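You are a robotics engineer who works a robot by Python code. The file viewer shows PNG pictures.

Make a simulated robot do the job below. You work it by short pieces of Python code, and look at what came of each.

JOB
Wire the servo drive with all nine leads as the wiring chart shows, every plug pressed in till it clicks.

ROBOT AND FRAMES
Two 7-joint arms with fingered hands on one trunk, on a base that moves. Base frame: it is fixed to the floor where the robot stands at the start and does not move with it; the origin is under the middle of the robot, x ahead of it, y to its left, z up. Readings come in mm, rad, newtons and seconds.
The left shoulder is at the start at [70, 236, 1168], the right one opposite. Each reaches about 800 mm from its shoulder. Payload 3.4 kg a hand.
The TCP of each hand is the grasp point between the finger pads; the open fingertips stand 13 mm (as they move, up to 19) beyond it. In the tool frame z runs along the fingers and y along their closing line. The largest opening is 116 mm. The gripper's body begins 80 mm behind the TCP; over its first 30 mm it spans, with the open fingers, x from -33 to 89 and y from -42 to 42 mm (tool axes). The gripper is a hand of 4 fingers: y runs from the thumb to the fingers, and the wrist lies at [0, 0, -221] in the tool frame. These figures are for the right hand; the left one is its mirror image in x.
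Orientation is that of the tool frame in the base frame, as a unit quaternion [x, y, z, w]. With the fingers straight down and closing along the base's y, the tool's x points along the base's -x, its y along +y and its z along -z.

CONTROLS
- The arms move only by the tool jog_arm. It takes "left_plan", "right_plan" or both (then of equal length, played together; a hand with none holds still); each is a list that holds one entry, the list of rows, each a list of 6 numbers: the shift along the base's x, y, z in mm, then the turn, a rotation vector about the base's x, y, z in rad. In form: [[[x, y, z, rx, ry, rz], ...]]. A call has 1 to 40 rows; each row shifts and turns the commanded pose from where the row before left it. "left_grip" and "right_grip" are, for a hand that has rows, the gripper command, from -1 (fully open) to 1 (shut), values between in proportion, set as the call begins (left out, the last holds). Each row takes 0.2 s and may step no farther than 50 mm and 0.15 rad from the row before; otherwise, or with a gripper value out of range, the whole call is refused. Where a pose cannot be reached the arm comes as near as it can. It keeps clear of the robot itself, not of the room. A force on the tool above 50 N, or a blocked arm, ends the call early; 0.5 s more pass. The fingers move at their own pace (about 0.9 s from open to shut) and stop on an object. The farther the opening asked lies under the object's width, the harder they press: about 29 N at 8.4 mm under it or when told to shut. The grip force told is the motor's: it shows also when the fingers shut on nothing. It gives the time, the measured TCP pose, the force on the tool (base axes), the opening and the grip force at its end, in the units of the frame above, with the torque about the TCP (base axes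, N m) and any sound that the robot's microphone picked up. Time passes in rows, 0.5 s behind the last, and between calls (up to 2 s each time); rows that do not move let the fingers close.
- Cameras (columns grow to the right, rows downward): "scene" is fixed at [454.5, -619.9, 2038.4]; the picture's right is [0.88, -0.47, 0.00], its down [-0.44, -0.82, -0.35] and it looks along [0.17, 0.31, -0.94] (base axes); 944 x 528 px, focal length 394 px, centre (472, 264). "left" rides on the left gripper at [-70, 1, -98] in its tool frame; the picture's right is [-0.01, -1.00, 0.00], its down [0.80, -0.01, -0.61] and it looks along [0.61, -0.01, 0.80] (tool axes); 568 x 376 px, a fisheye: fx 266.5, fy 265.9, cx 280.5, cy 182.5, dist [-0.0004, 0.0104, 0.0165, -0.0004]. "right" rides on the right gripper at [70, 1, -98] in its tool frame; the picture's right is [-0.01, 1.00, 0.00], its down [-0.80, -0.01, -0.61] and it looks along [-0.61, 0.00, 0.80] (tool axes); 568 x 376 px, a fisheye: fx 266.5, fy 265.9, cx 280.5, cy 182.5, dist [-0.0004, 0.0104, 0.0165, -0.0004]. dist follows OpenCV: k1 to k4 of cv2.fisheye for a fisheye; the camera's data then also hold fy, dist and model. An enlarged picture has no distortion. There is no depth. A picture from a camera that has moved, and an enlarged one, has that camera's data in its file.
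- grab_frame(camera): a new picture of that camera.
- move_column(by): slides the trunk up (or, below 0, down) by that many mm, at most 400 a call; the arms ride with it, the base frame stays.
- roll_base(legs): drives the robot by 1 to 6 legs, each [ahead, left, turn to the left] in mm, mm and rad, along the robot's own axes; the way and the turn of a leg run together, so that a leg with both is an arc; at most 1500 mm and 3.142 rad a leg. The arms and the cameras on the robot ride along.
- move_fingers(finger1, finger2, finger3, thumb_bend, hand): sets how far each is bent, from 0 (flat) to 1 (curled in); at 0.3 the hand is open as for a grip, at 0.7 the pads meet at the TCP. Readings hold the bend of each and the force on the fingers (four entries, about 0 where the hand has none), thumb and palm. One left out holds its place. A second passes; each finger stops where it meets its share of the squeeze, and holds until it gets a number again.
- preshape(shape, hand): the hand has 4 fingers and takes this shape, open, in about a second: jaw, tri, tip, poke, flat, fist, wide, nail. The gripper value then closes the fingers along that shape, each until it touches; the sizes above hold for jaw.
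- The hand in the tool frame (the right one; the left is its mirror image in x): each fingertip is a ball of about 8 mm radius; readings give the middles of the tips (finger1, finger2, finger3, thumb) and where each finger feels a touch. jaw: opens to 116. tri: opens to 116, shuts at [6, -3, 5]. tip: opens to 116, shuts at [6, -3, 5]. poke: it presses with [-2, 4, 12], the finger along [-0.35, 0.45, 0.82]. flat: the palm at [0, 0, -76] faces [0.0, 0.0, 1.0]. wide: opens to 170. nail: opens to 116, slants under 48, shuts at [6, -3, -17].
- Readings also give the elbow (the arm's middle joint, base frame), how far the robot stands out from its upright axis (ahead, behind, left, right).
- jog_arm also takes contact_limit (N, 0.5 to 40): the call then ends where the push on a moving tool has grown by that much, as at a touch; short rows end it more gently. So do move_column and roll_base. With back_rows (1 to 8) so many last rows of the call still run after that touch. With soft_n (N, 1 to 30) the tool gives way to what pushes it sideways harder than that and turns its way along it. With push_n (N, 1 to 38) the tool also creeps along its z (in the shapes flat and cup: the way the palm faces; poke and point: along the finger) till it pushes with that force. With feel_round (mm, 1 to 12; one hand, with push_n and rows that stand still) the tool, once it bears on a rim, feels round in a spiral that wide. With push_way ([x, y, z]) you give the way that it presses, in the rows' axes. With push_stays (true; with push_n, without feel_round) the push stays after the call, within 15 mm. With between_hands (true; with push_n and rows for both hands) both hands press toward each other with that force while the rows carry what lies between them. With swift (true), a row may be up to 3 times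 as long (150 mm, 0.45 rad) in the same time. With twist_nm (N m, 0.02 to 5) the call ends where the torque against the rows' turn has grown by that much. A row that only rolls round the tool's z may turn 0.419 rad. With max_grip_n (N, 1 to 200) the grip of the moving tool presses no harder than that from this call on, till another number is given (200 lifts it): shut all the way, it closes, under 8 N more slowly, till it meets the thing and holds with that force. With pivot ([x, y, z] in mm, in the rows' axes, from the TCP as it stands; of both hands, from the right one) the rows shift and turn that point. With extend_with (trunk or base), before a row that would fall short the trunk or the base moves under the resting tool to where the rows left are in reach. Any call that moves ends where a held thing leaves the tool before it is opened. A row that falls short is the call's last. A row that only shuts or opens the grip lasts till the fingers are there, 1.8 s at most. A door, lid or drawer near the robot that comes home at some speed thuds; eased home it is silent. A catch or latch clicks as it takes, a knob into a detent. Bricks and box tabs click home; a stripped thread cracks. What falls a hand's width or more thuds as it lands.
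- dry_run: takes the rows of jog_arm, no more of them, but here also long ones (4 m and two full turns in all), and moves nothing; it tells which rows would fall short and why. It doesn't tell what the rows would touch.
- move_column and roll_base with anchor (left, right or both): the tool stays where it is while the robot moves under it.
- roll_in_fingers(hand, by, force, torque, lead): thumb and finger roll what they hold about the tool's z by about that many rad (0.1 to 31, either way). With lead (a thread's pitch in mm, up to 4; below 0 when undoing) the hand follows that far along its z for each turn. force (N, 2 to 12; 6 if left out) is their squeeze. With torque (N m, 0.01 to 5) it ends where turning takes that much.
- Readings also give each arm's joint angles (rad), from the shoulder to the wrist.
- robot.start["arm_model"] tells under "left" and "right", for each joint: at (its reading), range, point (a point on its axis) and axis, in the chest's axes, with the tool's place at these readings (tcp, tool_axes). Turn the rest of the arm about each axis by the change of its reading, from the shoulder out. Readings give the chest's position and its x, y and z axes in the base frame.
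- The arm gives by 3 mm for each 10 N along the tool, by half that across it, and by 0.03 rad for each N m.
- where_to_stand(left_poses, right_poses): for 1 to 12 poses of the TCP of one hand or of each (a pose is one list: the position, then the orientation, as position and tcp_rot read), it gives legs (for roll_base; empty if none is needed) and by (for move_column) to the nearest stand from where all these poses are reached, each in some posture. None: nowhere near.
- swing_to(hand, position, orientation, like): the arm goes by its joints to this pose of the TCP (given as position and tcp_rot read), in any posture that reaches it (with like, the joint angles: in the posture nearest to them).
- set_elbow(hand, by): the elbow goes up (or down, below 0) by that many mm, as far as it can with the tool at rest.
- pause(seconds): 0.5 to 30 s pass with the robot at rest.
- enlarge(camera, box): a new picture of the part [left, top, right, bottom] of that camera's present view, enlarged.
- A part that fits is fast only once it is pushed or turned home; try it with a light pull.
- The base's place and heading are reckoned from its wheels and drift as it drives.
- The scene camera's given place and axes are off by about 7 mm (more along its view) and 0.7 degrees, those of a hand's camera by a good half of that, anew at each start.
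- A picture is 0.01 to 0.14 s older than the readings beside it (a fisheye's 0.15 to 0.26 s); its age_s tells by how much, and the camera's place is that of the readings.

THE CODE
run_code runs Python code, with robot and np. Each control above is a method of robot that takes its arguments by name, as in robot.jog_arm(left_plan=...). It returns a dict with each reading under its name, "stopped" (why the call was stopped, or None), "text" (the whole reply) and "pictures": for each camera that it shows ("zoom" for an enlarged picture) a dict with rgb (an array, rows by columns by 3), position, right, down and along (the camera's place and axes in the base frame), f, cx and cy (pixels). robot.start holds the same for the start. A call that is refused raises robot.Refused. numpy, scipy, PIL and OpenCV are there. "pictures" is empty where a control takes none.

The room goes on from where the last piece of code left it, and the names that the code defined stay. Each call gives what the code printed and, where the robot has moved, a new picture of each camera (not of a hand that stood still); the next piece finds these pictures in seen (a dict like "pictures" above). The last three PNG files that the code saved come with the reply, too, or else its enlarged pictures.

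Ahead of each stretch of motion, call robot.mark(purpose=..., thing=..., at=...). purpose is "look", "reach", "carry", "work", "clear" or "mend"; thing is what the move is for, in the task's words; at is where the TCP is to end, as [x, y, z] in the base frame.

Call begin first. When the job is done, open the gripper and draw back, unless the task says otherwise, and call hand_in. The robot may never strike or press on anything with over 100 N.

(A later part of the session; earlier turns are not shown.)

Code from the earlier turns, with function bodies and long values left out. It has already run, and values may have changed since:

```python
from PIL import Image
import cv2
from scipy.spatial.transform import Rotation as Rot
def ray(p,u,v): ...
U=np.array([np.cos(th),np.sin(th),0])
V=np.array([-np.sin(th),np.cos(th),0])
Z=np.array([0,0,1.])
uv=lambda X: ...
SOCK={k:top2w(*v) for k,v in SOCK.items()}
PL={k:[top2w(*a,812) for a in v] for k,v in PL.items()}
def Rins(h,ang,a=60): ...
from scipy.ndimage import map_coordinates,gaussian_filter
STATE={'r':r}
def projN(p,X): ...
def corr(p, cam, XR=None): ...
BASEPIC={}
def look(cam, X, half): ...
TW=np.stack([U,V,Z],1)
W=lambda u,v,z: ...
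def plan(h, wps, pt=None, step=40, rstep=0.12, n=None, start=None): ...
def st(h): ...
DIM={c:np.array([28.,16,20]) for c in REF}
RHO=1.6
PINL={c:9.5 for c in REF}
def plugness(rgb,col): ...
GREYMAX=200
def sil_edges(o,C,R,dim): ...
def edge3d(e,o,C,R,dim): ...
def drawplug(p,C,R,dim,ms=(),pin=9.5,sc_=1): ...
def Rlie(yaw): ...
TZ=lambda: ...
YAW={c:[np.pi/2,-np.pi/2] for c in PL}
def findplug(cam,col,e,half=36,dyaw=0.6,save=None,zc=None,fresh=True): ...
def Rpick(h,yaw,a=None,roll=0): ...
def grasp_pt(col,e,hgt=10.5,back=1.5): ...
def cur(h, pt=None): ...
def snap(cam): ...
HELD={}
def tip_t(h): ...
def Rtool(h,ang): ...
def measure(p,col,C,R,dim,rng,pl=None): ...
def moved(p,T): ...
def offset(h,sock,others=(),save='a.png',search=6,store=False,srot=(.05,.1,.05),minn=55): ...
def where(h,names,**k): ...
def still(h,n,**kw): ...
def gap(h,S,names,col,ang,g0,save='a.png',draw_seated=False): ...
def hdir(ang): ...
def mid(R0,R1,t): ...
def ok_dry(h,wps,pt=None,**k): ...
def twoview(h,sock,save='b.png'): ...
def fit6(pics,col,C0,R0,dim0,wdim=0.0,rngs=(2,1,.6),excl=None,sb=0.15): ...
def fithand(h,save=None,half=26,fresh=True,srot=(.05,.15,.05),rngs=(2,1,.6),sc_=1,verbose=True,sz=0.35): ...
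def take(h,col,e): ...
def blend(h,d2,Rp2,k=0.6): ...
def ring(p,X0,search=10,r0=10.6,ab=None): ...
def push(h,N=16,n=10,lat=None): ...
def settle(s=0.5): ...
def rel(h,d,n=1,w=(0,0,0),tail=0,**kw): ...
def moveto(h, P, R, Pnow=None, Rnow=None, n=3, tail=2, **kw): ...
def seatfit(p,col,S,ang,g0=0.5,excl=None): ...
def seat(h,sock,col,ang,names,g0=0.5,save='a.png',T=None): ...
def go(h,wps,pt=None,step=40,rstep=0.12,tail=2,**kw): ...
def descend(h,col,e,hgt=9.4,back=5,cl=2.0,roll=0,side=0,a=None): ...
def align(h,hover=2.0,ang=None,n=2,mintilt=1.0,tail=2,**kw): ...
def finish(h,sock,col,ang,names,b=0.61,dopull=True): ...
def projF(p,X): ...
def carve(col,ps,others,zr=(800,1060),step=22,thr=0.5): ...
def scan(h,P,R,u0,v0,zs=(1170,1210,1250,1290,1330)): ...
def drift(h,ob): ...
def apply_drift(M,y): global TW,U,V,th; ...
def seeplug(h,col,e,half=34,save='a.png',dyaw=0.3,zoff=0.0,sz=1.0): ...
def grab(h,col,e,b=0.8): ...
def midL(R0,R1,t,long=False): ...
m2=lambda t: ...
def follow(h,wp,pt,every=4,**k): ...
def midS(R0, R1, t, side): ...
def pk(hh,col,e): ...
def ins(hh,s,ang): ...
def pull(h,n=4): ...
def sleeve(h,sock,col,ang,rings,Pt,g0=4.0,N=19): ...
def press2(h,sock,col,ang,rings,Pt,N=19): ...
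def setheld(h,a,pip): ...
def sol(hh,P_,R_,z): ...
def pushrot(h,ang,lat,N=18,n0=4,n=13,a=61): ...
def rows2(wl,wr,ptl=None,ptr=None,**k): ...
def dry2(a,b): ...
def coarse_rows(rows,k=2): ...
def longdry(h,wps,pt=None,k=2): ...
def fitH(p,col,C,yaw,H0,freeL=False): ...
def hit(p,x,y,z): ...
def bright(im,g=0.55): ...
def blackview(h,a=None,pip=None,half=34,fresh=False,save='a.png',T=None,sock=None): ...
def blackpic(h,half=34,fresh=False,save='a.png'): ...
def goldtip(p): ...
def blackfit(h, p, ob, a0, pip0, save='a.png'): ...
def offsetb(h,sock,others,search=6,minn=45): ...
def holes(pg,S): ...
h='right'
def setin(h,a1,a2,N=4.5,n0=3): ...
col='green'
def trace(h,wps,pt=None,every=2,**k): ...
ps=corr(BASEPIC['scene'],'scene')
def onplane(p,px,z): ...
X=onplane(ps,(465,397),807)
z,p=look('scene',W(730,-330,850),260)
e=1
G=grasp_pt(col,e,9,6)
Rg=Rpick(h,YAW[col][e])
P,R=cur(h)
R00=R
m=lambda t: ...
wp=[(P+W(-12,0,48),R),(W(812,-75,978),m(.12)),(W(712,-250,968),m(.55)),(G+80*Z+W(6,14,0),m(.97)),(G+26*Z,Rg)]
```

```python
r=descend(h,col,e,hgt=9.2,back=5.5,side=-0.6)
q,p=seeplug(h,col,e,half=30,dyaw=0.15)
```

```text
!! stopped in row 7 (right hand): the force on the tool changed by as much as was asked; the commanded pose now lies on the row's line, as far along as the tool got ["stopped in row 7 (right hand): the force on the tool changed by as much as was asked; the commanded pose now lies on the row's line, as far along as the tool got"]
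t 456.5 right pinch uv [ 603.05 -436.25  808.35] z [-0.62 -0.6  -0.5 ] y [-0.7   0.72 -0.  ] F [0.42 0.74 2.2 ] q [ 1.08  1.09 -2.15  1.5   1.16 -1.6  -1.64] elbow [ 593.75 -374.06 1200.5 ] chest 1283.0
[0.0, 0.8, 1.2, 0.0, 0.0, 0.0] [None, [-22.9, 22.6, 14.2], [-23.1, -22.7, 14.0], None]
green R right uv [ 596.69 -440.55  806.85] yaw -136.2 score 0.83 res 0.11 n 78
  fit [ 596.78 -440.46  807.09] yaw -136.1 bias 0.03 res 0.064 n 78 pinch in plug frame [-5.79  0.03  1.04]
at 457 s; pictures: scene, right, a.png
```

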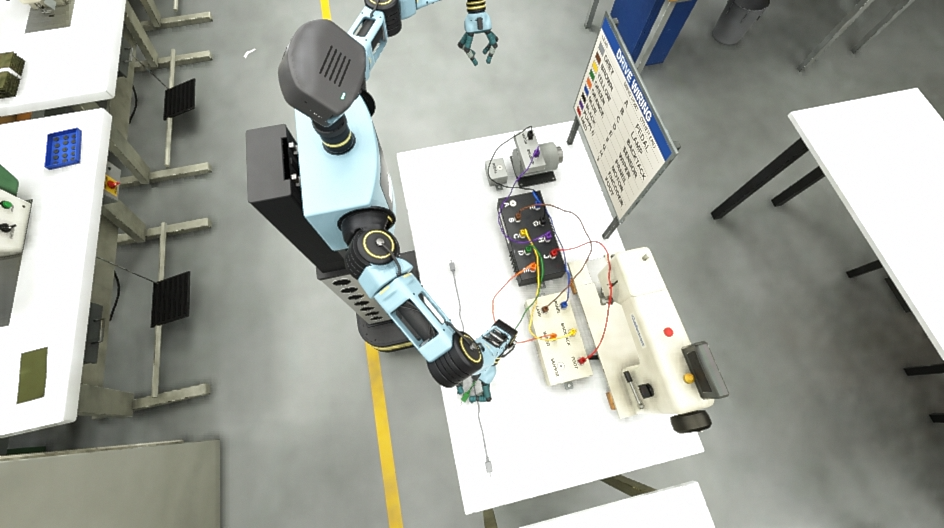

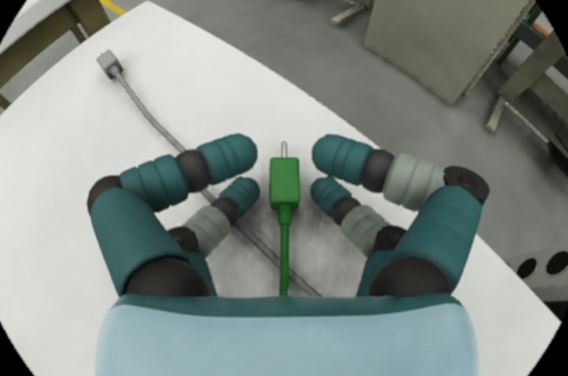

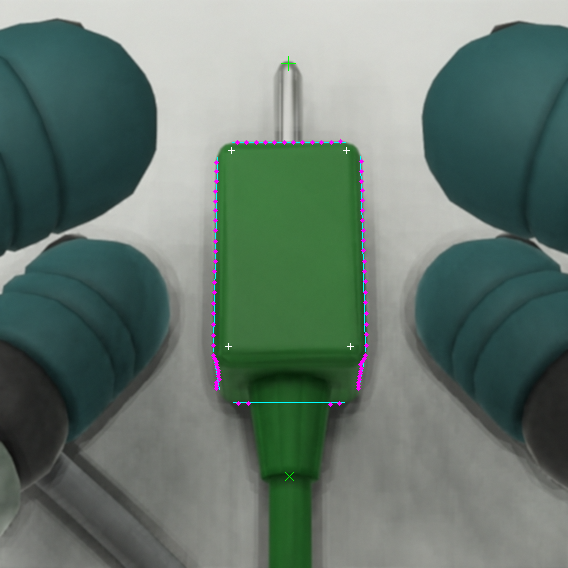

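```python
rel(h,1.2*Z+Rlie(YAW[col][e])@np.array([0.8,0,0]),1,tail=1);print(STATE['r'][h+'_finger forces'])
grab(h,col,e);print(HELD[h]['pip'])
S=SOCK['SENSOR'];tp=tip_t(h);P,R=cur(h,tp);R00=R
for ANG in (170,190,210,230):
    Rt=Rtool(h,ANG);m=lambda t:mid(R00,Rt,t)
    wp=[(P+W(0,0,35),R),(W(660,-450,890),m(.2)),(W(800,-440,925),m(.75)),(S+45*Z+W(-6,0,0),Rt),(S+8*Z,Rt)]
    print(ANG,np.degrees(np.linalg.norm(Rot.from_matrix(Rt@R.T).as_rotvec())),ok_dry(h,wp,tp,step=36),sol(h,S+30*Z,Rt,1284))
```

```text
!! stopped in row 2 (right hand): the held thing left the tool; the commanded pose is now the measured one ['stopped in row 2 (right hand): the held thing left the tool; the commanded pose is now the measured one']
[0.0, 0.0, 0.0, 0.1, 0.0, 0.1]
t 458.3 None ff [0.0, 8.9, 8.9, 0.0, 0.0, 0.0] tips [[-19.0, 14.4, 3.3], [-18.8, -12.7, 2.3]] touch [None, [-18.6, 8.9, 3.2], [-18.8, -7.8, 2.6], None] grip 8.4 F [-0.32  0.39  0.17]
green R right uv [ 599.32 -439.58  806.85] yaw -136.0 score 0.84 res 0.07 n 69
  fit [ 599.58 -439.37  807.66] yaw -136.1 bias -0.06 res 0.087 n 69 pinch in plug frame [-3.32  0.55  0.26]
in hand green shift [ 0.01 -0.01 -0.25] turn deg [-0.37 -0.82 -0.08] bias 0.01 res 0.023 n 37 | pinch in plug [-5.42 -0.3   1.29] a 59.1
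[-5.42 -0.3   1.29]
19 rows: every row is in reach
170 102.61646122832686 True m0.41 q4 1.2 q5 2.4 q6 -0.3 q7 -2.2 | m0.92 q4 1.2 q5 -0.6 q6 0.3 q7 0.9 | m0.08 q4 1.2 q5 -2.0 q6 -0.4 q7 2.9
18 rows: every row is in reach
190 95.69378071218011 True m0.85 q4 0.9 q5 -0.1 q6 0.6 q7 0.2
17 rows: every row is in reach
210 91.67333004557736 True 
17 rows: every row is in reach
230 90.96465631592807 True
at 458 s; pictures: scene, b.png
```

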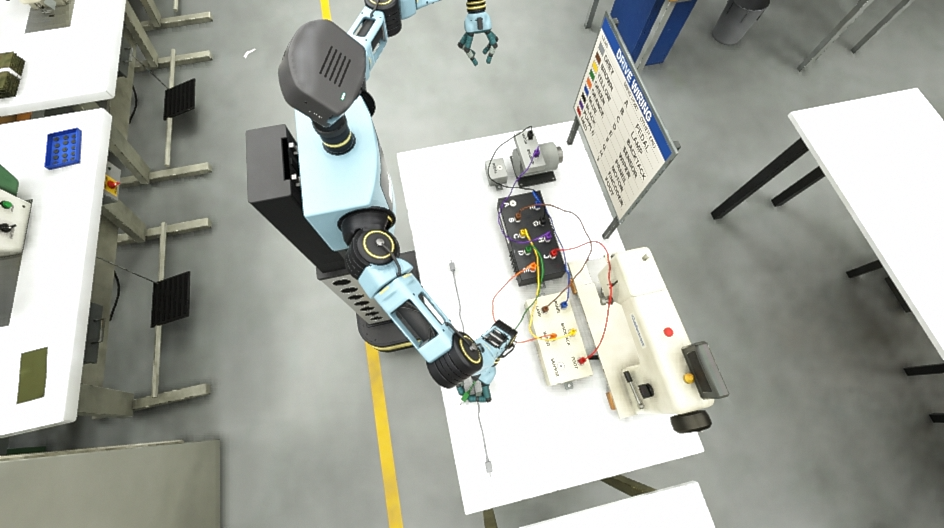

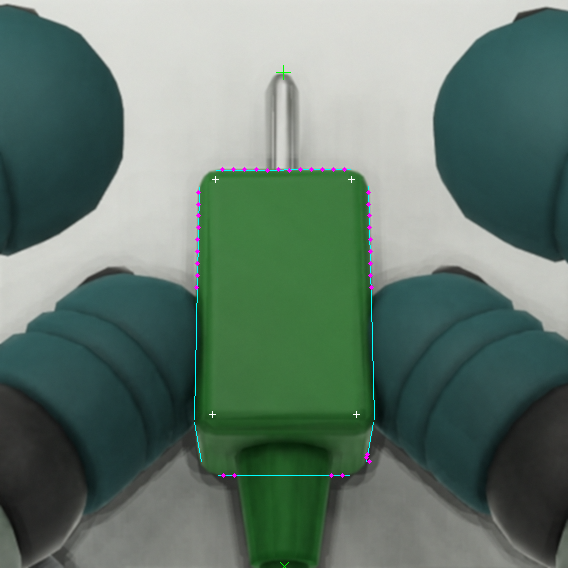

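```python
ANG=200;Rt=Rtool(h,ANG);m=lambda t:mid(R00,Rt,t)
wp=[(P+W(0,0,35),R),(W(660,-452,890),m(.2)),(W(800,-445,925),m(.75)),(S+45*Z+W(-6,-2,0),Rt),(S+8*Z,Rt)]
trace(h,wp,tp,step=36)
if ok_dry(h,wp,tp,step=36):
    robot.mark(purpose='carry',thing='green plug to SENSOR',at=list(S+40*Z))
    go(h,wp,tp,step=36,tail=3);st(h)
    d=offset(h,'SENSOR',[],minn=40,srot=(.05,.15,.05))
```

```text
0 pinch [ 603. -435.  824.] cam [ 634. -404.  953.] wrist [ 737. -306.  954.] dsh 455
2 pinch [ 626. -434.  872.] cam [ 644. -413. 1006.] wrist [ 747. -319. 1025.] dsh 419
4 pinch [ 690. -432.  904.] cam [ 682. -426. 1039.] wrist [ 783. -341. 1089.] dsh 419
6 pinch [ 726. -432.  923.] cam [ 693. -442. 1055.] wrist [ 786. -368. 1133.] dsh 417
8 pinch [ 756. -434.  939.] cam [ 698. -456. 1060.] wrist [ 777. -398. 1162.] dsh 417
10 pinch [ 785. -436.  950.] cam [ 704. -468. 1054.] wrist [ 764. -426. 1176.] dsh 422
12 pinch [ 820. -436.  954.] cam [ 719. -475. 1037.] wrist [ 756. -450. 1171.] dsh 435
14 pinch [ 869. -424.  946.] cam [ 753. -466. 1003.] wrist [ 765. -458. 1144.] dsh 454
16 pinch [ 889. -418.  914.] cam [ 767. -460.  957.] wrist [ 764. -461. 1098.] dsh 471
17 pinch [ 891. -417.  898.] cam [ 769. -460.  940.] wrist [ 765. -461. 1082.] dsh 479
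18 rows: every row is in reach
t 463.0 right pinch uv [ 890.38 -417.23  896.89] z [ 0.49  0.17 -0.86] y [-0.34  0.94 -0.01] F [ 0.22 -0.38 -0.55] q [ 1.27  1.48 -1.91  1.42  2.11 -0.48 -2.36] elbow [ 519.76 -411.97 1258.9 ] chest 1282.6
right SENSOR d(uv) [-1.94 -0.39] r 10.08 11.09 n 90 sd 0.03
locate: pose off by [1.69 0.29 0.19] [ 0.01 -0.04 -0.  ] sd [0.38 0.11 0.25] ring r [np.float64(10.595)] res [0.0]
in hand green shift [-0.08 -0.09 -0.01] turn deg [ 0.38 -3.07  0.52] bias -0.02 res 0.019 n 33 | pinch in plug [-5.34 -0.21  1.3 ] a 56.0
OFFSET tip-SENSOR uv [ 0.04 -1.    7.25] tilt deg [-2.52 -1.47] plug z dir -160.5
at 463 s; pictures: scene, right, a.png
```

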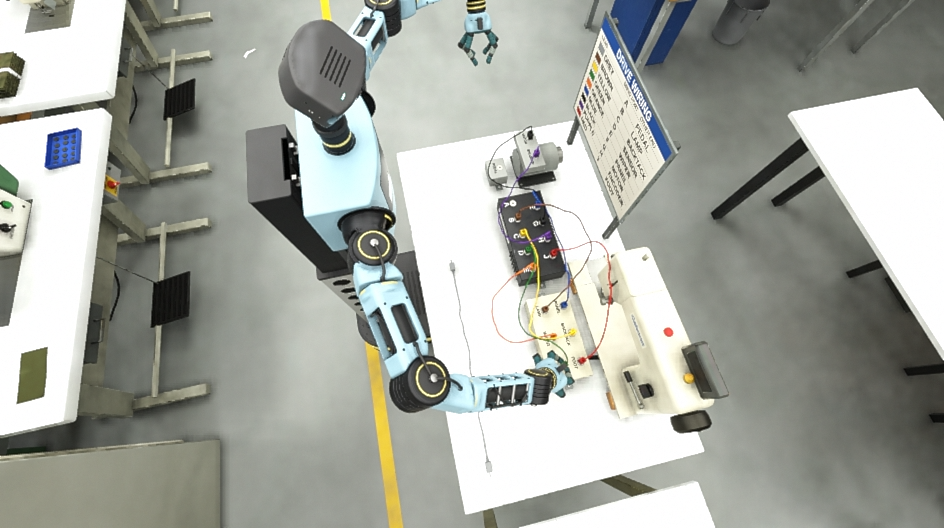

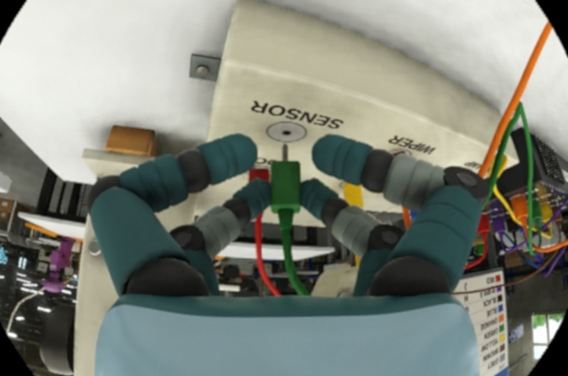

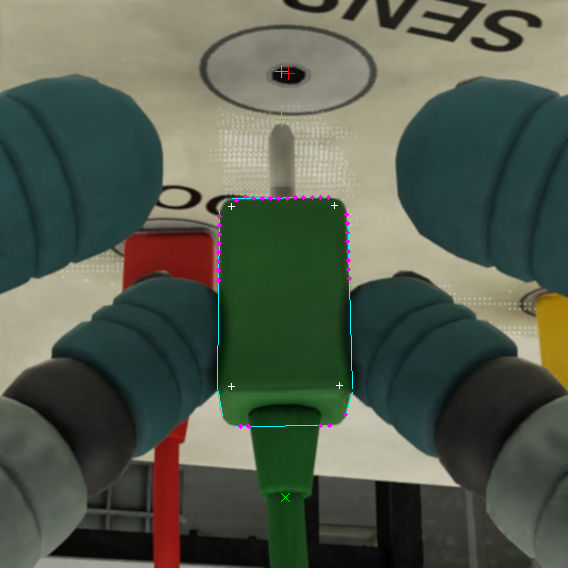

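```python
robot.mark(purpose='work',thing='set the green plug into SENSOR',at=list(S+30*Z))
s=setin(h,[0,1.0],[-1.3,-0.7],n0=4)
z,p=look(h,S+14*Z,34);Image.fromarray(z['rgb']).save('b.png')
if s>9.3:
    robot.mark(purpose='work',thing='press the green plug home in SENSOR',at=list(S+22*Z))
    ok=push(h,19,9);print('snap',ok)
    if ok: finish(h,'SENSOR','green',ANG,['SENSOR'])
    else:
        z,p=look(h,S+14*Z,34);Image.fromarray(z['rgb']).save('a.png')
```

```text
t 465.0 right pinch uv [ 888.89 -417.84  886.69] z [ 0.49  0.17 -0.86] y [-0.34  0.94 -0.01] F [-0.35  0.05  0.49] q [ 1.24  1.46 -1.91  1.4   2.15 -0.45 -2.39] elbow [ 520.14 -411.45 1256.5 ] chest 1282.7
sunk 10.2 [ 0.72 -0.73  0.2 ]
!! None ['heard: snap']
t 467.1 right pinch uv [ 888.47 -417.27  873.08] z [ 0.5   0.17 -0.85] y [-0.33  0.94 -0.01] F [-0.59 -1.1   7.84] q [ 1.19  1.42 -1.9   1.35  2.24 -0.42 -2.48] elbow [ 531.09 -408.64 1250.  ] chest 1283.4
[0.1, 10.9, 12.1, 0.0, 0.0, 0.0] [[-19.2, 13.6, 1.7], [-18.8, -12.7, 2.3]] F end [ 0.75 -1.97 11.  ]
snap True
pull: from 11.0 N, rose 0.7 mean [-0.6, -0.26, 2.78] [0.0, 9.9, 10.4, 0.0, 0.0, 0.0]
t 469.5 None ff [0.1, 0.1, 0.0, 0.0, 0.0, 0.0] tips [[-19.0, 21.1, 4.0], [-19.5, -20.7, 4.5]] touch None grip 0.0 F [-0.19  0.    0.42]
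right SENSOR d(uv) [-1.49  0.37] r 10.06 11.07 n 62 sd 0.02
locate: pose off by [ 0.96 -0.56  0.26] [-0.   -0.01 -0.01] sd [0.93 0.17 0.45] ring r [np.float64(10.6)] res [0.0]
pinch rel socket [-0.69 -0.32 14.49]
green seat gap 0.28 lateral [-0.01  0.04] tilt [-1.13 -0.73] dir -161 bias 0.05 res 0.036 n 78
at 470 s; pictures: scene, right, b.png, a.png
```

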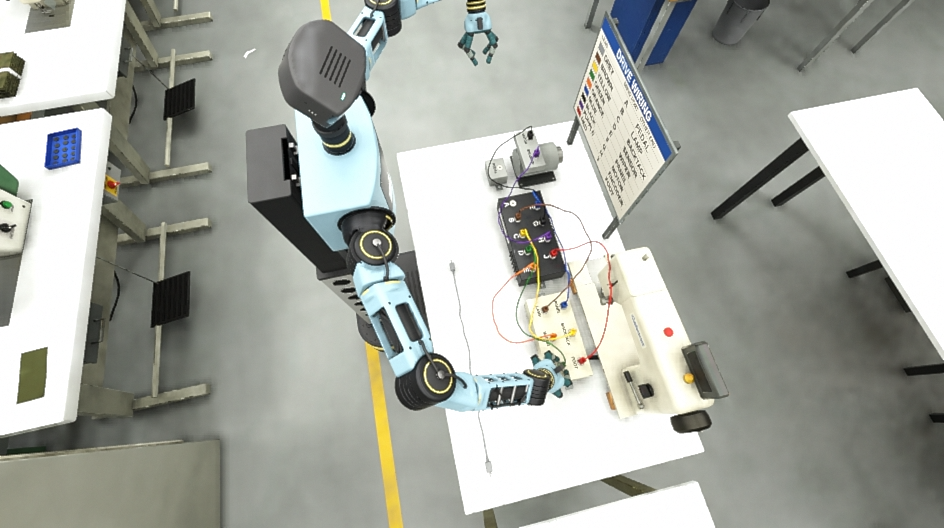

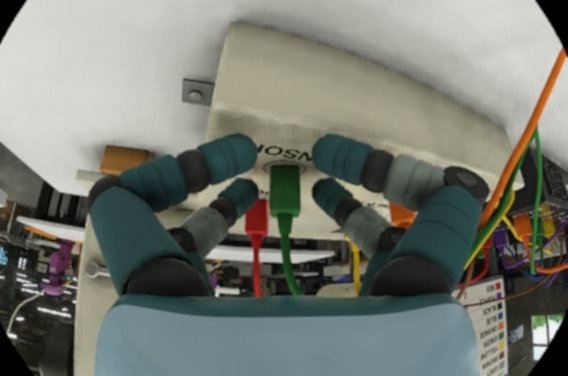

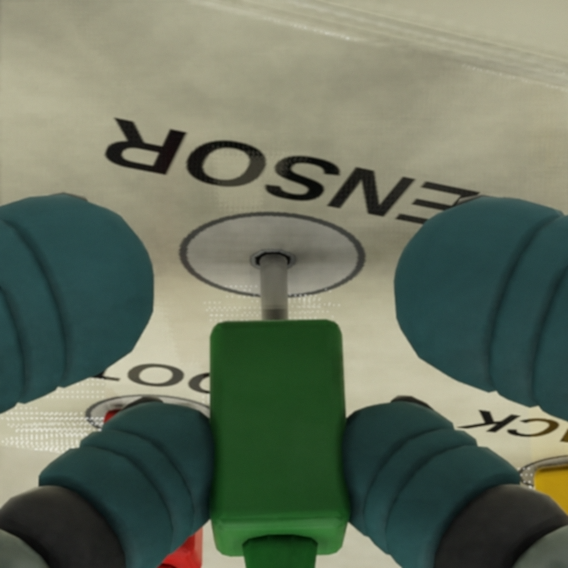

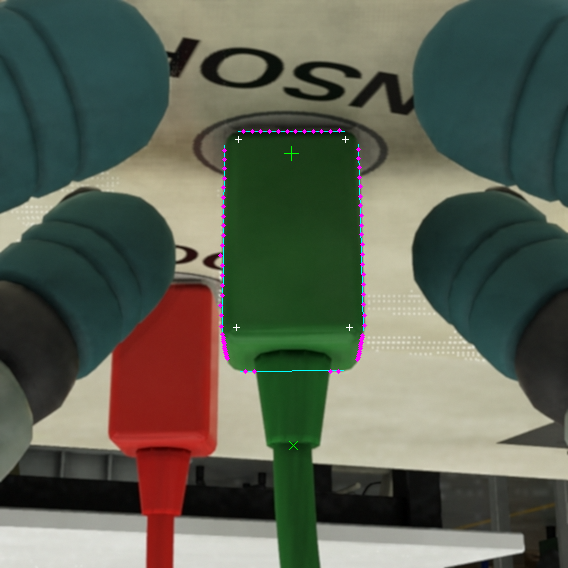

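```python
snap('scene');col='grey'
ims=[]
for e in (0,1):
    z,p=look('scene',PL['grey'][e],40);pl=plugness(p['rgb'],'grey')
    hh,ww=pl.shape;m_=min(hh,ww);sl=(slice((hh-m_)//2,(hh+m_)//2),slice((ww-m_)//2,(ww+m_)//2))
    ims.append(np.hstack([p['rgb'][sl],np.repeat((np.clip(pl[sl],0,1)*255).astype(np.uint8)[...,None],3,2)]))
    print(p['rgb'][hh//2,ww//2],p['rgb'][10,10])
Image.fromarray(np.vstack([cv2.resize(i,(900,450)) for i in ims])).save('a.png')
import dis
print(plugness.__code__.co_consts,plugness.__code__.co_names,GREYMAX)
z,p=look('scene',W(780,100,850),280);Image.fromarray(z['rgb']).save('b.png')
```

```text
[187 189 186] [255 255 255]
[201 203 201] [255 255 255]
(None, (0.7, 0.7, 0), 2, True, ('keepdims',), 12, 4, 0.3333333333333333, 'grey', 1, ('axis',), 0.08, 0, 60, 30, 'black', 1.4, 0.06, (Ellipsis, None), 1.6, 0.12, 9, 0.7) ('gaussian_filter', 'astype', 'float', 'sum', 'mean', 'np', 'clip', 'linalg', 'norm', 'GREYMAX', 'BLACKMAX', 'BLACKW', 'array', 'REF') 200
at 470 s; pictures: a.png, b.png
```

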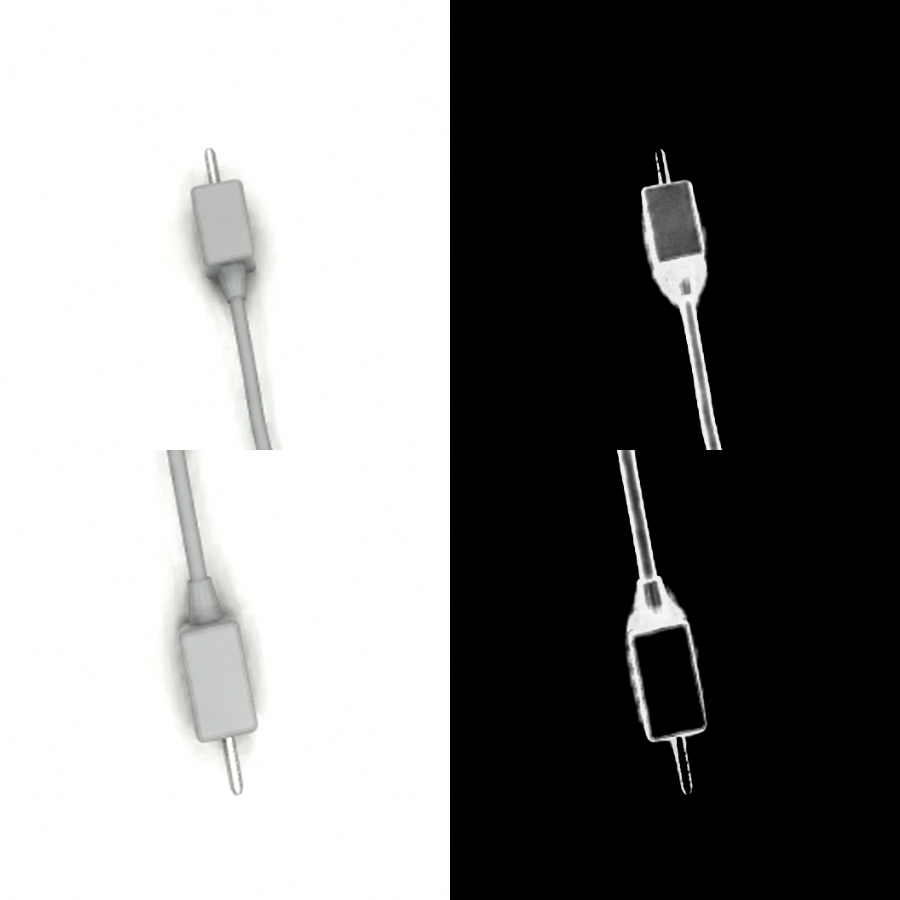

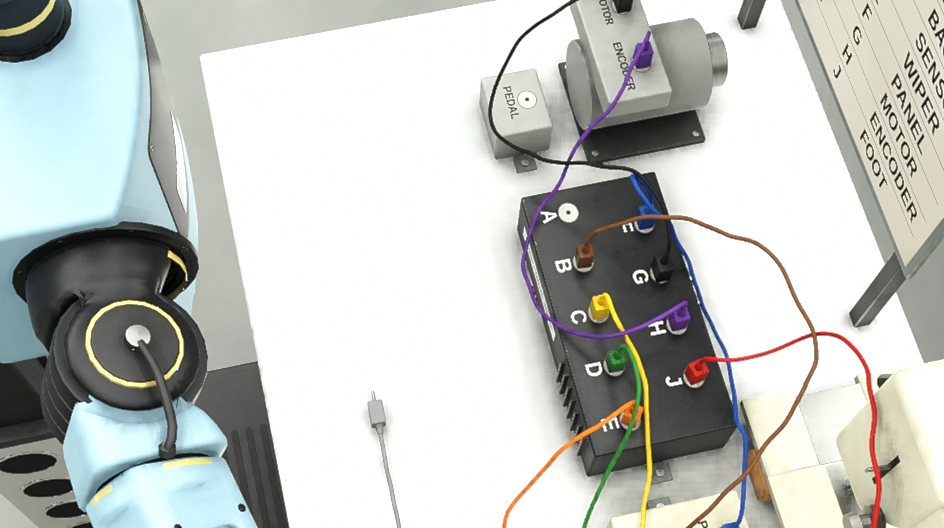

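```python
GREYMAX=245
findplug('scene','grey',0,half=45,save='a.png');findplug('scene','grey',1,half=45,save='b.png')
e=1;G=grasp_pt(col,e,9,6)+W(-2.5,-1.5,0);Rg=Rpick(h,YAW[col][e]);P,R=cur(h);R00=R;m=lambda t:mid(R00,Rg,t)
print(uv(G),np.degrees(np.linalg.norm(Rot.from_matrix(Rg@R.T).as_rotvec())),sol(h,G,Rg,1284))
wp=[(P+W(-14,-5,45),R),(W(800,-470,950),m(.2)),(W(690,-570,935),m(.7)),(G+70*Z+W(8,5,0),m(.98)),(G+26*Z,Rg)]
print(ok_dry(h,wp+[(G,Rg)]));trace(h,wp)
```

```text
grey L scene uv [650.08 -28.49 806.85] yaw 98.3 score 0.64 res 0.11 n 45
grey R scene uv [ 626.16 -634.38  806.85] yaw -98.6 score 0.63 res 0.19 n 43
[ 624.56 -629.94  807.85] 105.95007952199025 m0.36 q4 0.4 q5 2.0 q6 0.5 q7 0.0 | m0.36 q4 0.4 q5 0.9 q6 -0.5 q7 -2.4
20 rows: every row is in reach
True
0 pinch [ 885. -419.  892.] cam [ 763. -461.  934.] wrist [ 759. -462. 1076.] dsh 478
2 pinch [ 853. -434.  935.] cam [ 736. -479.  989.] wrist [ 743. -468. 1130.] dsh 451
4 pinch [ 801. -469.  951.] cam [ 699. -514. 1028.] wrist [ 721. -479. 1163.] dsh 437
6 pinch [ 767. -496.  950.] cam [ 681. -538. 1047.] wrist [ 717. -478. 1170.] dsh 431
8 pinch [ 739. -522.  947.] cam [ 672. -554. 1060.] wrist [ 715. -471. 1166.] dsh 426
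10 pinch [ 713. -547.  942.] cam [ 665. -566. 1068.] wrist [ 712. -462. 1152.] dsh 421
12 pinch [ 687. -573.  935.] cam [ 657. -574. 1068.] wrist [ 702. -453. 1127.] dsh 418
14 pinch [ 657. -602.  916.] cam [ 646. -583. 1050.] wrist [ 683. -451. 1083.] dsh 424
16 pinch [ 633. -624.  880.] cam [ 636. -584. 1010.] wrist [ 661. -445. 1016.] dsh 446
18 pinch [ 625. -629.  835.] cam [ 630. -585.  963.] wrist [ 652. -445.  964.] dsh 476
at 470 s; pictures: scene, a.png, b.png
```

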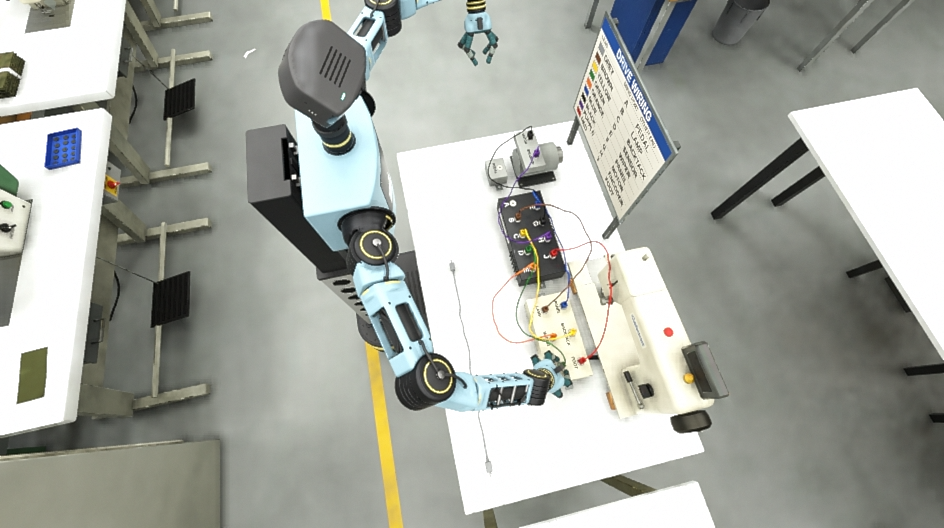

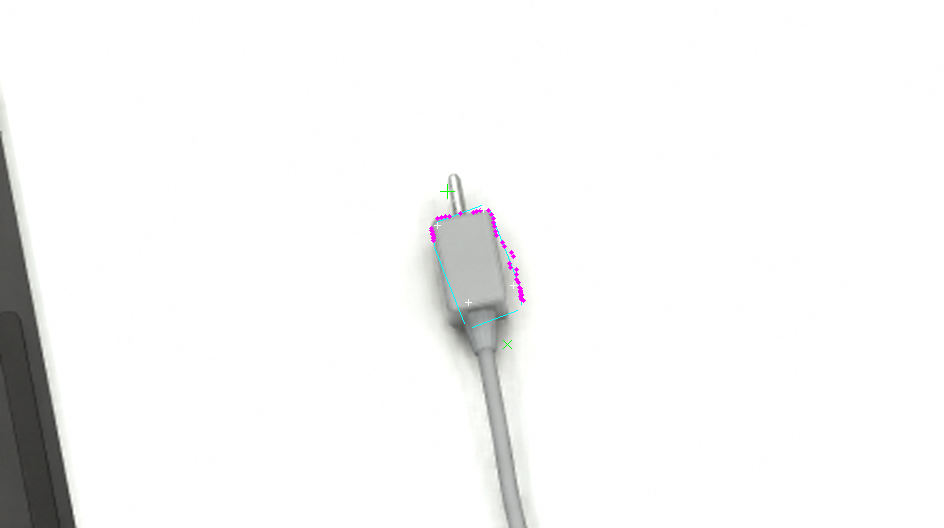

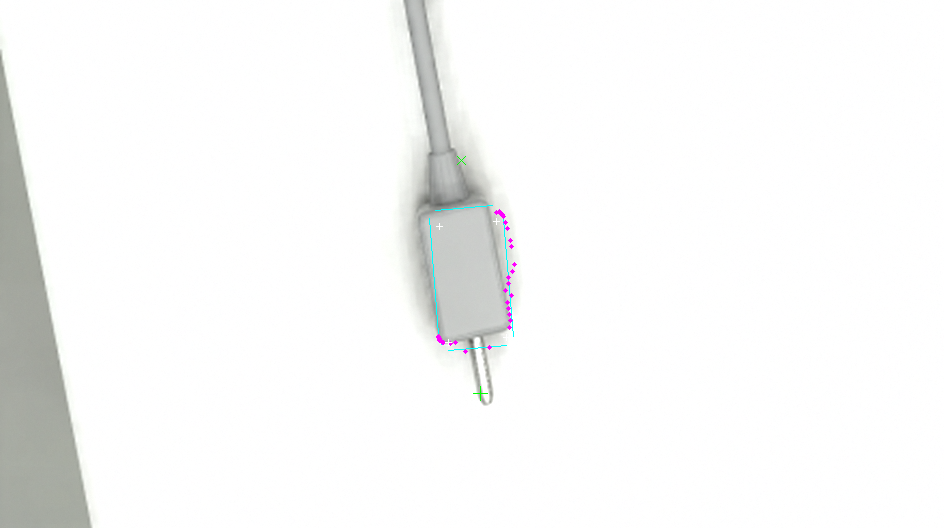

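```python
for e,(t_,s_),X0 in ((0,((453,176),(487,350)),W(649.35,-26.74,807)),(1,((487,402),(440,152)),W(627.28,-631.96,807))):
    z,p=look('scene',X0,45)
    A_,B_=onplane(p,t_,807),onplane(p,s_,807);d_=(A_-B_);L_=np.linalg.norm(d_);d_/=L_
    print(e,p['rgb'].shape,uv(A_),uv(B_),L_,np.degrees(np.arctan2(d_@V,d_@U)),uv(A_-d_*(14.2+12.84)))
    Image.fromarray(p['rgb']).save('ab'[e]+'.png')
```

```text
0 (528, 944, 3) [649.31  -2.78 807.  ] [648.   -51.54 807.  ] 48.77893437791903 88.46157927270436 [648.58 -29.81 807.  ]
1 (528, 944, 3) [ 623.93 -658.46  807.  ] [ 625.52 -609.27  807.  ] 49.2213161477992 -91.85634973990574 [ 624.81 -631.44  807.  ]
at 470 s; pictures: a.png, b.png
```

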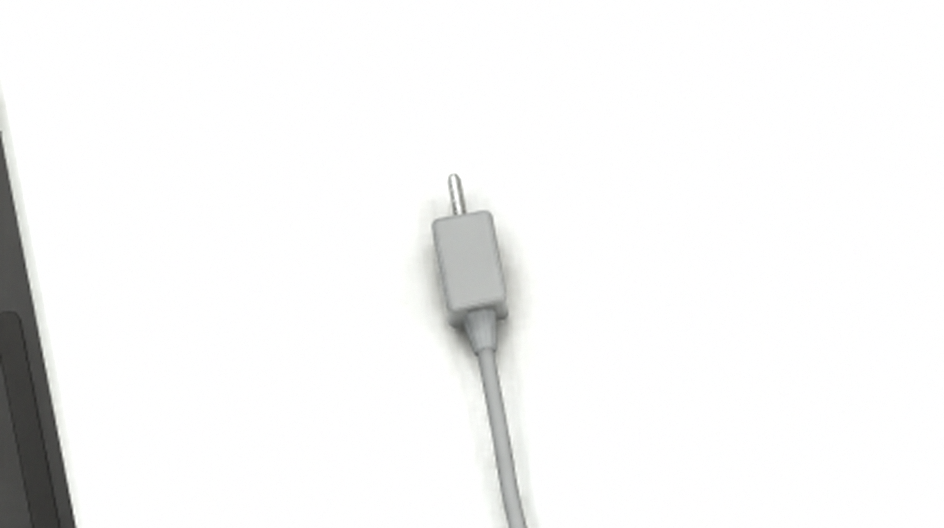

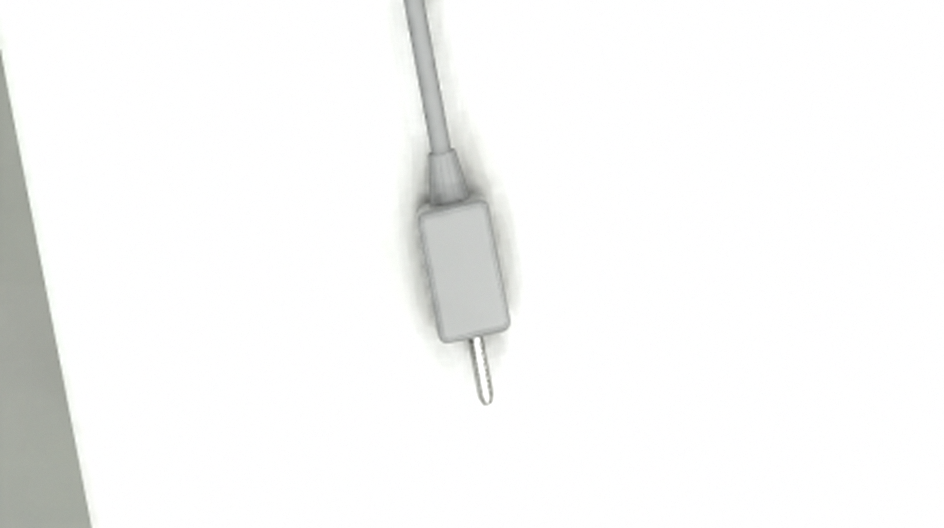

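```python
PL['grey'][0]=W(648.6,-29.8,806.85);YAW['grey'][0]=np.radians(88.5);PL['grey'][1]=W(624.8,-631.4,806.85);YAW['grey'][1]=np.radians(-91.9)
P,R=cur(h)
GL=grasp_pt('grey',0,9,6);RL=Rpick(h,YAW['grey'][0])
RA=TW@Rins(h,185,59);PA=SOCK['A']+19*Z
for Gr,yw in ((W(645,-330,808),-95),(W(670,-300,808),-110)):
    Rr=Rpick(h,np.radians(yw));print('pick R',sol(h,Gr,Rr,1284))
for a_ in (200,225,250,270):print('PEDAL',a_,sol(h,SOCK['PEDAL']+19*Z,TW@Rins(h,a_,59),1284))
for a_ in (160,180,200,230):print('A',a_,sol(h,PA,TW@Rins(h,a_,59),1284))
print(sol(h,GL,RL,1284))
m=lambda t:mid(R,RL,t)
print(np.degrees(np.linalg.norm(Rot.from_matrix(RL@R.T).as_rotvec())),TW.T@Rot.from_matrix(RL@R.T).as_rotvec())
wp=[(P+W(-14,-5,45),R),(W(790,-400,975),m(.2)),(W(680,-220,965),m(.65)),(GL+70*Z+W(0,-25,0),m(.98)),(GL+26*Z,RL)]
print(ok_dry(h,wp+[(GL,RL)]));trace(h,wp)
```

```text
pick R m0.41 q4 1.8 q5 2.3 q6 1.3 q7 0.1 | m0.45 q4 1.8 q5 0.5 q6 -1.6 q7 -1.7
pick R m0.38 q4 1.6 q5 -2.3 q6 1.6 q7 1.4 | m0.35 q4 1.6 q5 0.8 q6 -1.7 q7 -1.8
PEDAL 200 m0.84 q4 1.6 q5 0.4 q6 -1.2 q7 -0.3 | m0.18 q4 1.6 q5 -2.4 q6 0.8 q7 -2.8 | m0.07 q4 1.6 q5 -2.8 q6 1.2 q7 2.7
PEDAL 225 m0.87 q4 1.6 q5 0.6 q6 -1.0 q7 -1.0 | m0.32 q4 1.6 q5 -2.5 q6 1.0 q7 2.2
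PEDAL 250 m0.47 q4 1.5 q5 1.3 q6 -0.4 q7 -1.4 | m0.99 q4 1.5 q5 1.1 q6 -0.8 q7 -1.7 | m0.86 q4 1.5 q5 -2.0 q6 0.7 q7 1.6
PEDAL 270 m0.71 q4 1.3 q5 1.5 q6 -0.9 q7 -2.3 | m0.98 q4 1.3 q5 -1.7 q6 0.8 q7 0.9
A 160 m0.53 q4 1.8 q5 0.5 q6 -1.5 q7 0.4 | m0.38 q4 1.8 q5 -2.4 q6 1.2 q7 -2.5
A 180 m0.56 q4 2.0 q5 0.2 q6 -1.4 q7 -0.4 | m0.28 q4 2.0 q5 -2.5 q6 1.1 q7 -2.7
A 200 m0.52 q4 2.0 q5 0.2 q6 -1.3 q7 -1.2 | m0.06 q4 2.0 q5 -2.6 q6 0.8 q7 -2.9 | m0.12 q4 2.0 q5 -2.7 q6 1.1 q7 2.4
A 230 m0.61 q4 1.9 q5 0.9 q6 -0.7 q7 -1.3 | m0.61 q4 1.9 q5 -2.2 q6 0.8 q7 1.8 | m0.61 q4 1.9 q5 0.8 q6 -1.1 q7 -1.7
m0.29 q4 1.7 q5 2.0 q6 -1.2 q7 -0.5 | m0.86 q4 1.7 q5 0.1 q6 0.8 q7 1.9
133.52328711148456 [ 1.07  1.46 -1.47]
24 rows: every row is in reach
True
0 pinch [ 885. -420.  891.] cam [ 762. -462.  934.] wrist [ 759. -464. 1075.] dsh 479
2 pinch [ 855. -420.  941.] cam [ 734. -456.  991.] wrist [ 741. -465. 1132.] dsh 447
4 pinch [ 807. -407.  972.] cam [ 689. -430. 1037.] wrist [ 715. -458. 1173.] dsh 413
6 pinch [ 771. -386.  976.] cam [ 662. -401. 1055.] wrist [ 702. -447. 1183.] dsh 395
8 pinch [ 741. -351.  974.] cam [ 643. -359. 1069.] wrist [ 692. -426. 1183.] dsh 374
10 pinch [ 714. -306.  972.] cam [ 631. -311. 1079.] wrist [ 685. -398. 1177.] dsh 350
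12 pinch [ 693. -257.  969.] cam [ 625. -263. 1087.] wrist [ 678. -367. 1166.] dsh 328
14 pinch [ 677. -209.  964.] cam [ 627. -220. 1090.] wrist [ 673. -340. 1150.] dsh 313
16 pinch [ 663. -159.  948.] cam [ 630. -177. 1079.] wrist [ 665. -309. 1118.] dsh 305
18 pinch [ 653. -106.  917.] cam [ 636. -136. 1049.] wrist [ 654. -275. 1070.] dsh 312
20 pinch [648. -59. 877.] cam [ 646. -101. 1007.] wrist [ 645. -243. 1010.] dsh 340
22 pinch [648. -35. 835.] cam [648. -80. 963.] wrist [ 643. -221.  964.] dsh 373
at 470 s; pictures: scene
```

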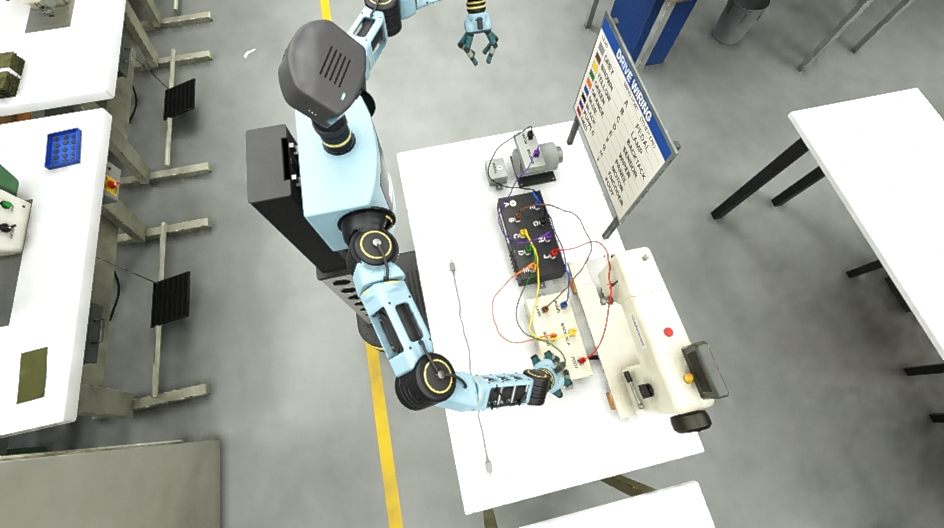

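```python
def seq(legs,k=3):
    rows=[];st_=cur(h)
    for wps in legs:
        rows+=coarse_rows(plan(h,wps,start=st_),k);st_=(wps[-1][0],wps[-1][1])
    t=robot.dry_run(right_plan=[rows])['text'].split('\n')[0];print(len(rows),t)
l1=wp+[(GL,RL)]
for angA in (185,200):
  RA=TW@Rins(h,angA,59);m=lambda t:mid(RL,RA,t)
  l2=[(GL+35*Z,RL),(W(665,70,885),m(.1)),(W(760,140,950),m(.45)),(W(850,135,985),m(.88)),(PA+60*Z,RA),(PA,RA)]
  seq([l1,l2])
  Gr=W(655,-320,808);Rr=Rpick(h,np.radians(-100));m=lambda t:mid(RA,Rr,t)
  l3=[(PA+W(-12,0,48),RA),(W(820,60,985),m(.12)),(W(740,-130,965),m(.6)),(Gr+80*Z+W(6,14,0),m(.97)),(Gr,Rr)]
  seq([l1,l2,l3])
  for angP in (225,245):
    RP=TW@Rins(h,angP,59);PP=SOCK['PEDAL']+19*Z;m=lambda t:mid(Rr,RP,t)
    l4=[(Gr+35*Z,Rr),(W(690,-250,900),m(.15)),(W(770,-30,980),m(.6)),(W(840,200,1000),m(.95)),(PP+80*Z,RP),(PP,RP)]
    seq([l1,l2,l3,l4],4)
```

```text
17 every row is in reach
25 every row is in reach
25 every row is in reach
25 every row is in reach
17 every row is in reach
24 every row is in reach
25 every row is in reach
25 every row is in reach
at 470 s; pictures: scene
```

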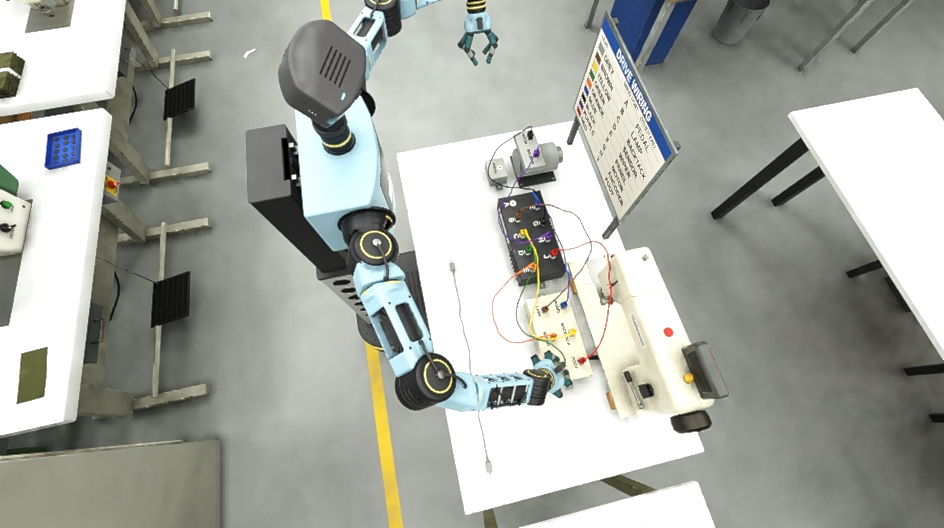

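```python
col='grey';e=0;G=GL;Rg=RL;m=lambda t:mid(R,Rg,t)
wp=[(P+W(-14,-6,45),R),(W(785,-415,972),m(.2)),(W(668,-225,962),m(.65)),(G+70*Z+W(-4,-25,0),m(.98)),(G+26*Z,Rg)]
if ok_dry(h,wp+[(G,Rg)]):
    robot.mark(purpose='reach',thing='grey plug (drive end)',at=list(G))
    go(h,wp,tail=3);st(h)
    snap(h);z,p=look(h,PL[col][e],40)
    Image.fromarray(drawplug(p,PL[col][e],Rlie(YAW[col][e]),DIM[col],(),14.2)).save('a.png')
```

```text
24 rows: every row is in reach
t 475.6 right pinch uv [648.04 -35.28 835.43] z [ 0.02  0.87 -0.5 ] y [ 1.   -0.03  0.  ] F [-0.02  0.15 -0.46] q [ 0.71  1.25 -1.82  1.96  2.8  -0.42 -0.79] elbow [ 539.76 -393.08 1195.8 ] chest 1282.8
at 476 s; pictures: scene, right, a.png
```

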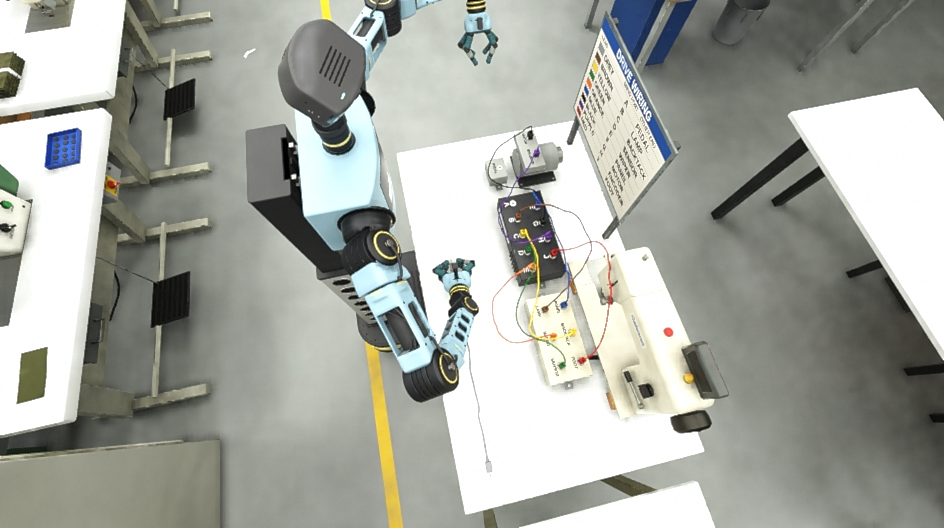

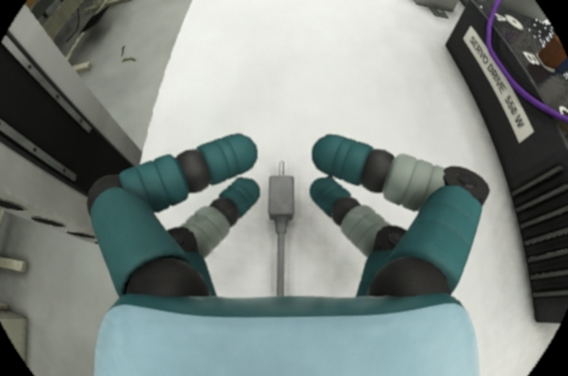

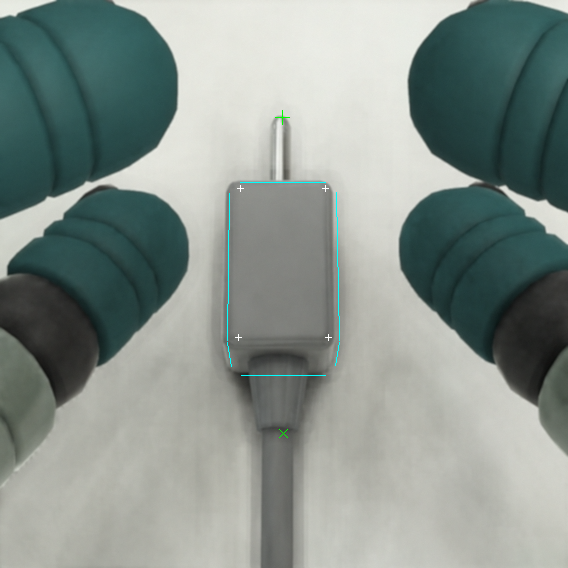

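```python
if 'measure0' not in globals():measure0=measure;findplug0=findplug
def measure(p,col,C,R,dim,rng,pl=None):
    if col!='grey':return measure0(p,col,C,R,dim,rng,pl)
    if 'fl' not in p:p['fl']=gaussian_filter(p['rgb'].astype(float),(0.8,0.8,0))
    o=p['position'];out=[];H,Wd=p['rgb'].shape[:2]
    mmpp=np.linalg.norm(C-o)/p['f'];w=max(0.3,2.6*mmpp,1.3*np.linalg.norm(C-o)/(6*(394 if np.linalg.norm(C-o)>900 else 266)));nw=int(w/0.04)
    for e in sil_edges(o,C,R,dim):
        M,t,n,h=edge3d(e,o,C,R,dim)
        for s in np.linspace(-h+.6,h-.6,int(h*1.5)+3):
            P=M+t*s+n*RHO;ds=np.arange(-rng-2*w-.1,rng+2*w+.1,0.04);q=projN(p,P+ds[:,None]*n)
            if q.min()<1 or q[:,0].max()>Wd-2 or q[:,1].max()>H-2:continue
            c=np.stack([map_coordinates(p['fl'][...,i],[q[:,1],q[:,0]],order=1) for i in range(3)],1)
            g=np.linalg.norm(gaussian_filter(np.gradient(c,axis=0),(2,0)),axis=1)
            k=(g*(1-0.3*(ds/(rng+.5))**2))[2*nw:-2*nw].argmax()+2*nw
            if k<=2*nw or k>=len(ds)-2*nw-1:continue
            ci=c[k-nw];dc=c[k+nw]-ci
            if np.linalg.norm(dc)<14 or np.ptp(ci)>0.16*ci.mean()+4:continue
            a=(c[k-nw:k+nw+1]-ci)@dc/(dc@dc);i=np.nonzero((a[:-1]<.5)&(a[1:]>=.5))[0]
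            if len(i)==0:continue
            i=i[np.abs(i-nw).argmin()];fr=(0.5-a[i])/(a[i+1]-a[i]);qq=q[k-nw+i]*(1-fr)+q[k-nw+i+1]*fr
            out.append((e,ray(p,*qq)[1],qq))
    return out
def findplug(cam,col,e,half=36,dyaw=0.6,save=None,zc=None,fresh=True):
    if col!='grey':return findplug0(cam,col,e,half,dyaw,save,zc,fresh)
    if fresh:snap(cam)
    z,p=look(cam,PL[col][e],half);dim=DIM[col];o=p['position']
    fl=gaussian_filter(p['rgb'].astype(float).mean(2),1.2);gy,gx=np.gradient(fl)
    best=None;C0=PL[col][e].copy();C0[2]=TZ()+dim[2]/2+0.2
    for dy in np.arange(-min(dyaw,.15),min(dyaw,.15)+1e-6,0.025):
        R=Rlie(YAW[col][e]+dy);Ps=[];Ns=[]
        for ed in sil_edges(o,C0,R,dim):
            M,t,n,hh=edge3d(ed,o,C0,R,dim)
            for s in np.linspace(-hh+.6,hh-.6,int(hh)+2):Ps.append(M+t*s+n*RHO);Ns.append(n)
        Ps=np.array(Ps);Ns=np.array(Ns);q0=projN(p,Ps);nn=projN(p,Ps+Ns*.3)-q0;nn/=np.linalg.norm(nn,axis=1)[:,None]
        for du in np.arange(-4,4.1,.4):
            for dv in np.arange(-4,4.1,.4):
                d=TW@np.array([du,dv,0]);q=projN(p,Ps+d)
                s=np.clip(map_coordinates(gx,[q[:,1],q[:,0]],order=1)*nn[:,0]+map_coordinates(gy,[q[:,1],q[:,0]],order=1)*nn[:,1],-2,8).mean()
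                if best is None or s>best[0]:best=(s,C0+d,YAW[col][e]+dy)
    PL[col][e]=best[1];YAW[col][e]=best[2];print('grey',cam,uv(best[1]),'yaw %.1f score %.2f'%(np.degrees(best[2]),best[0]))
    im=drawplug(p,best[1],Rlie(best[2]),dim,(),PINL[col])
    if save:Image.fromarray(im).save(save)
    return p,im
q,p=seeplug(h,col,e,half=40)
```

```text
grey right [648.2  -27.8  806.95] yaw 87.1 score 5.48
  fit [648.05 -27.64 806.83] yaw 88.1 bias -0.03 res 0.049 n 74 pinch in plug frame [-8.43 -1.9  26.51]
at 476 s; pictures: a.png
```

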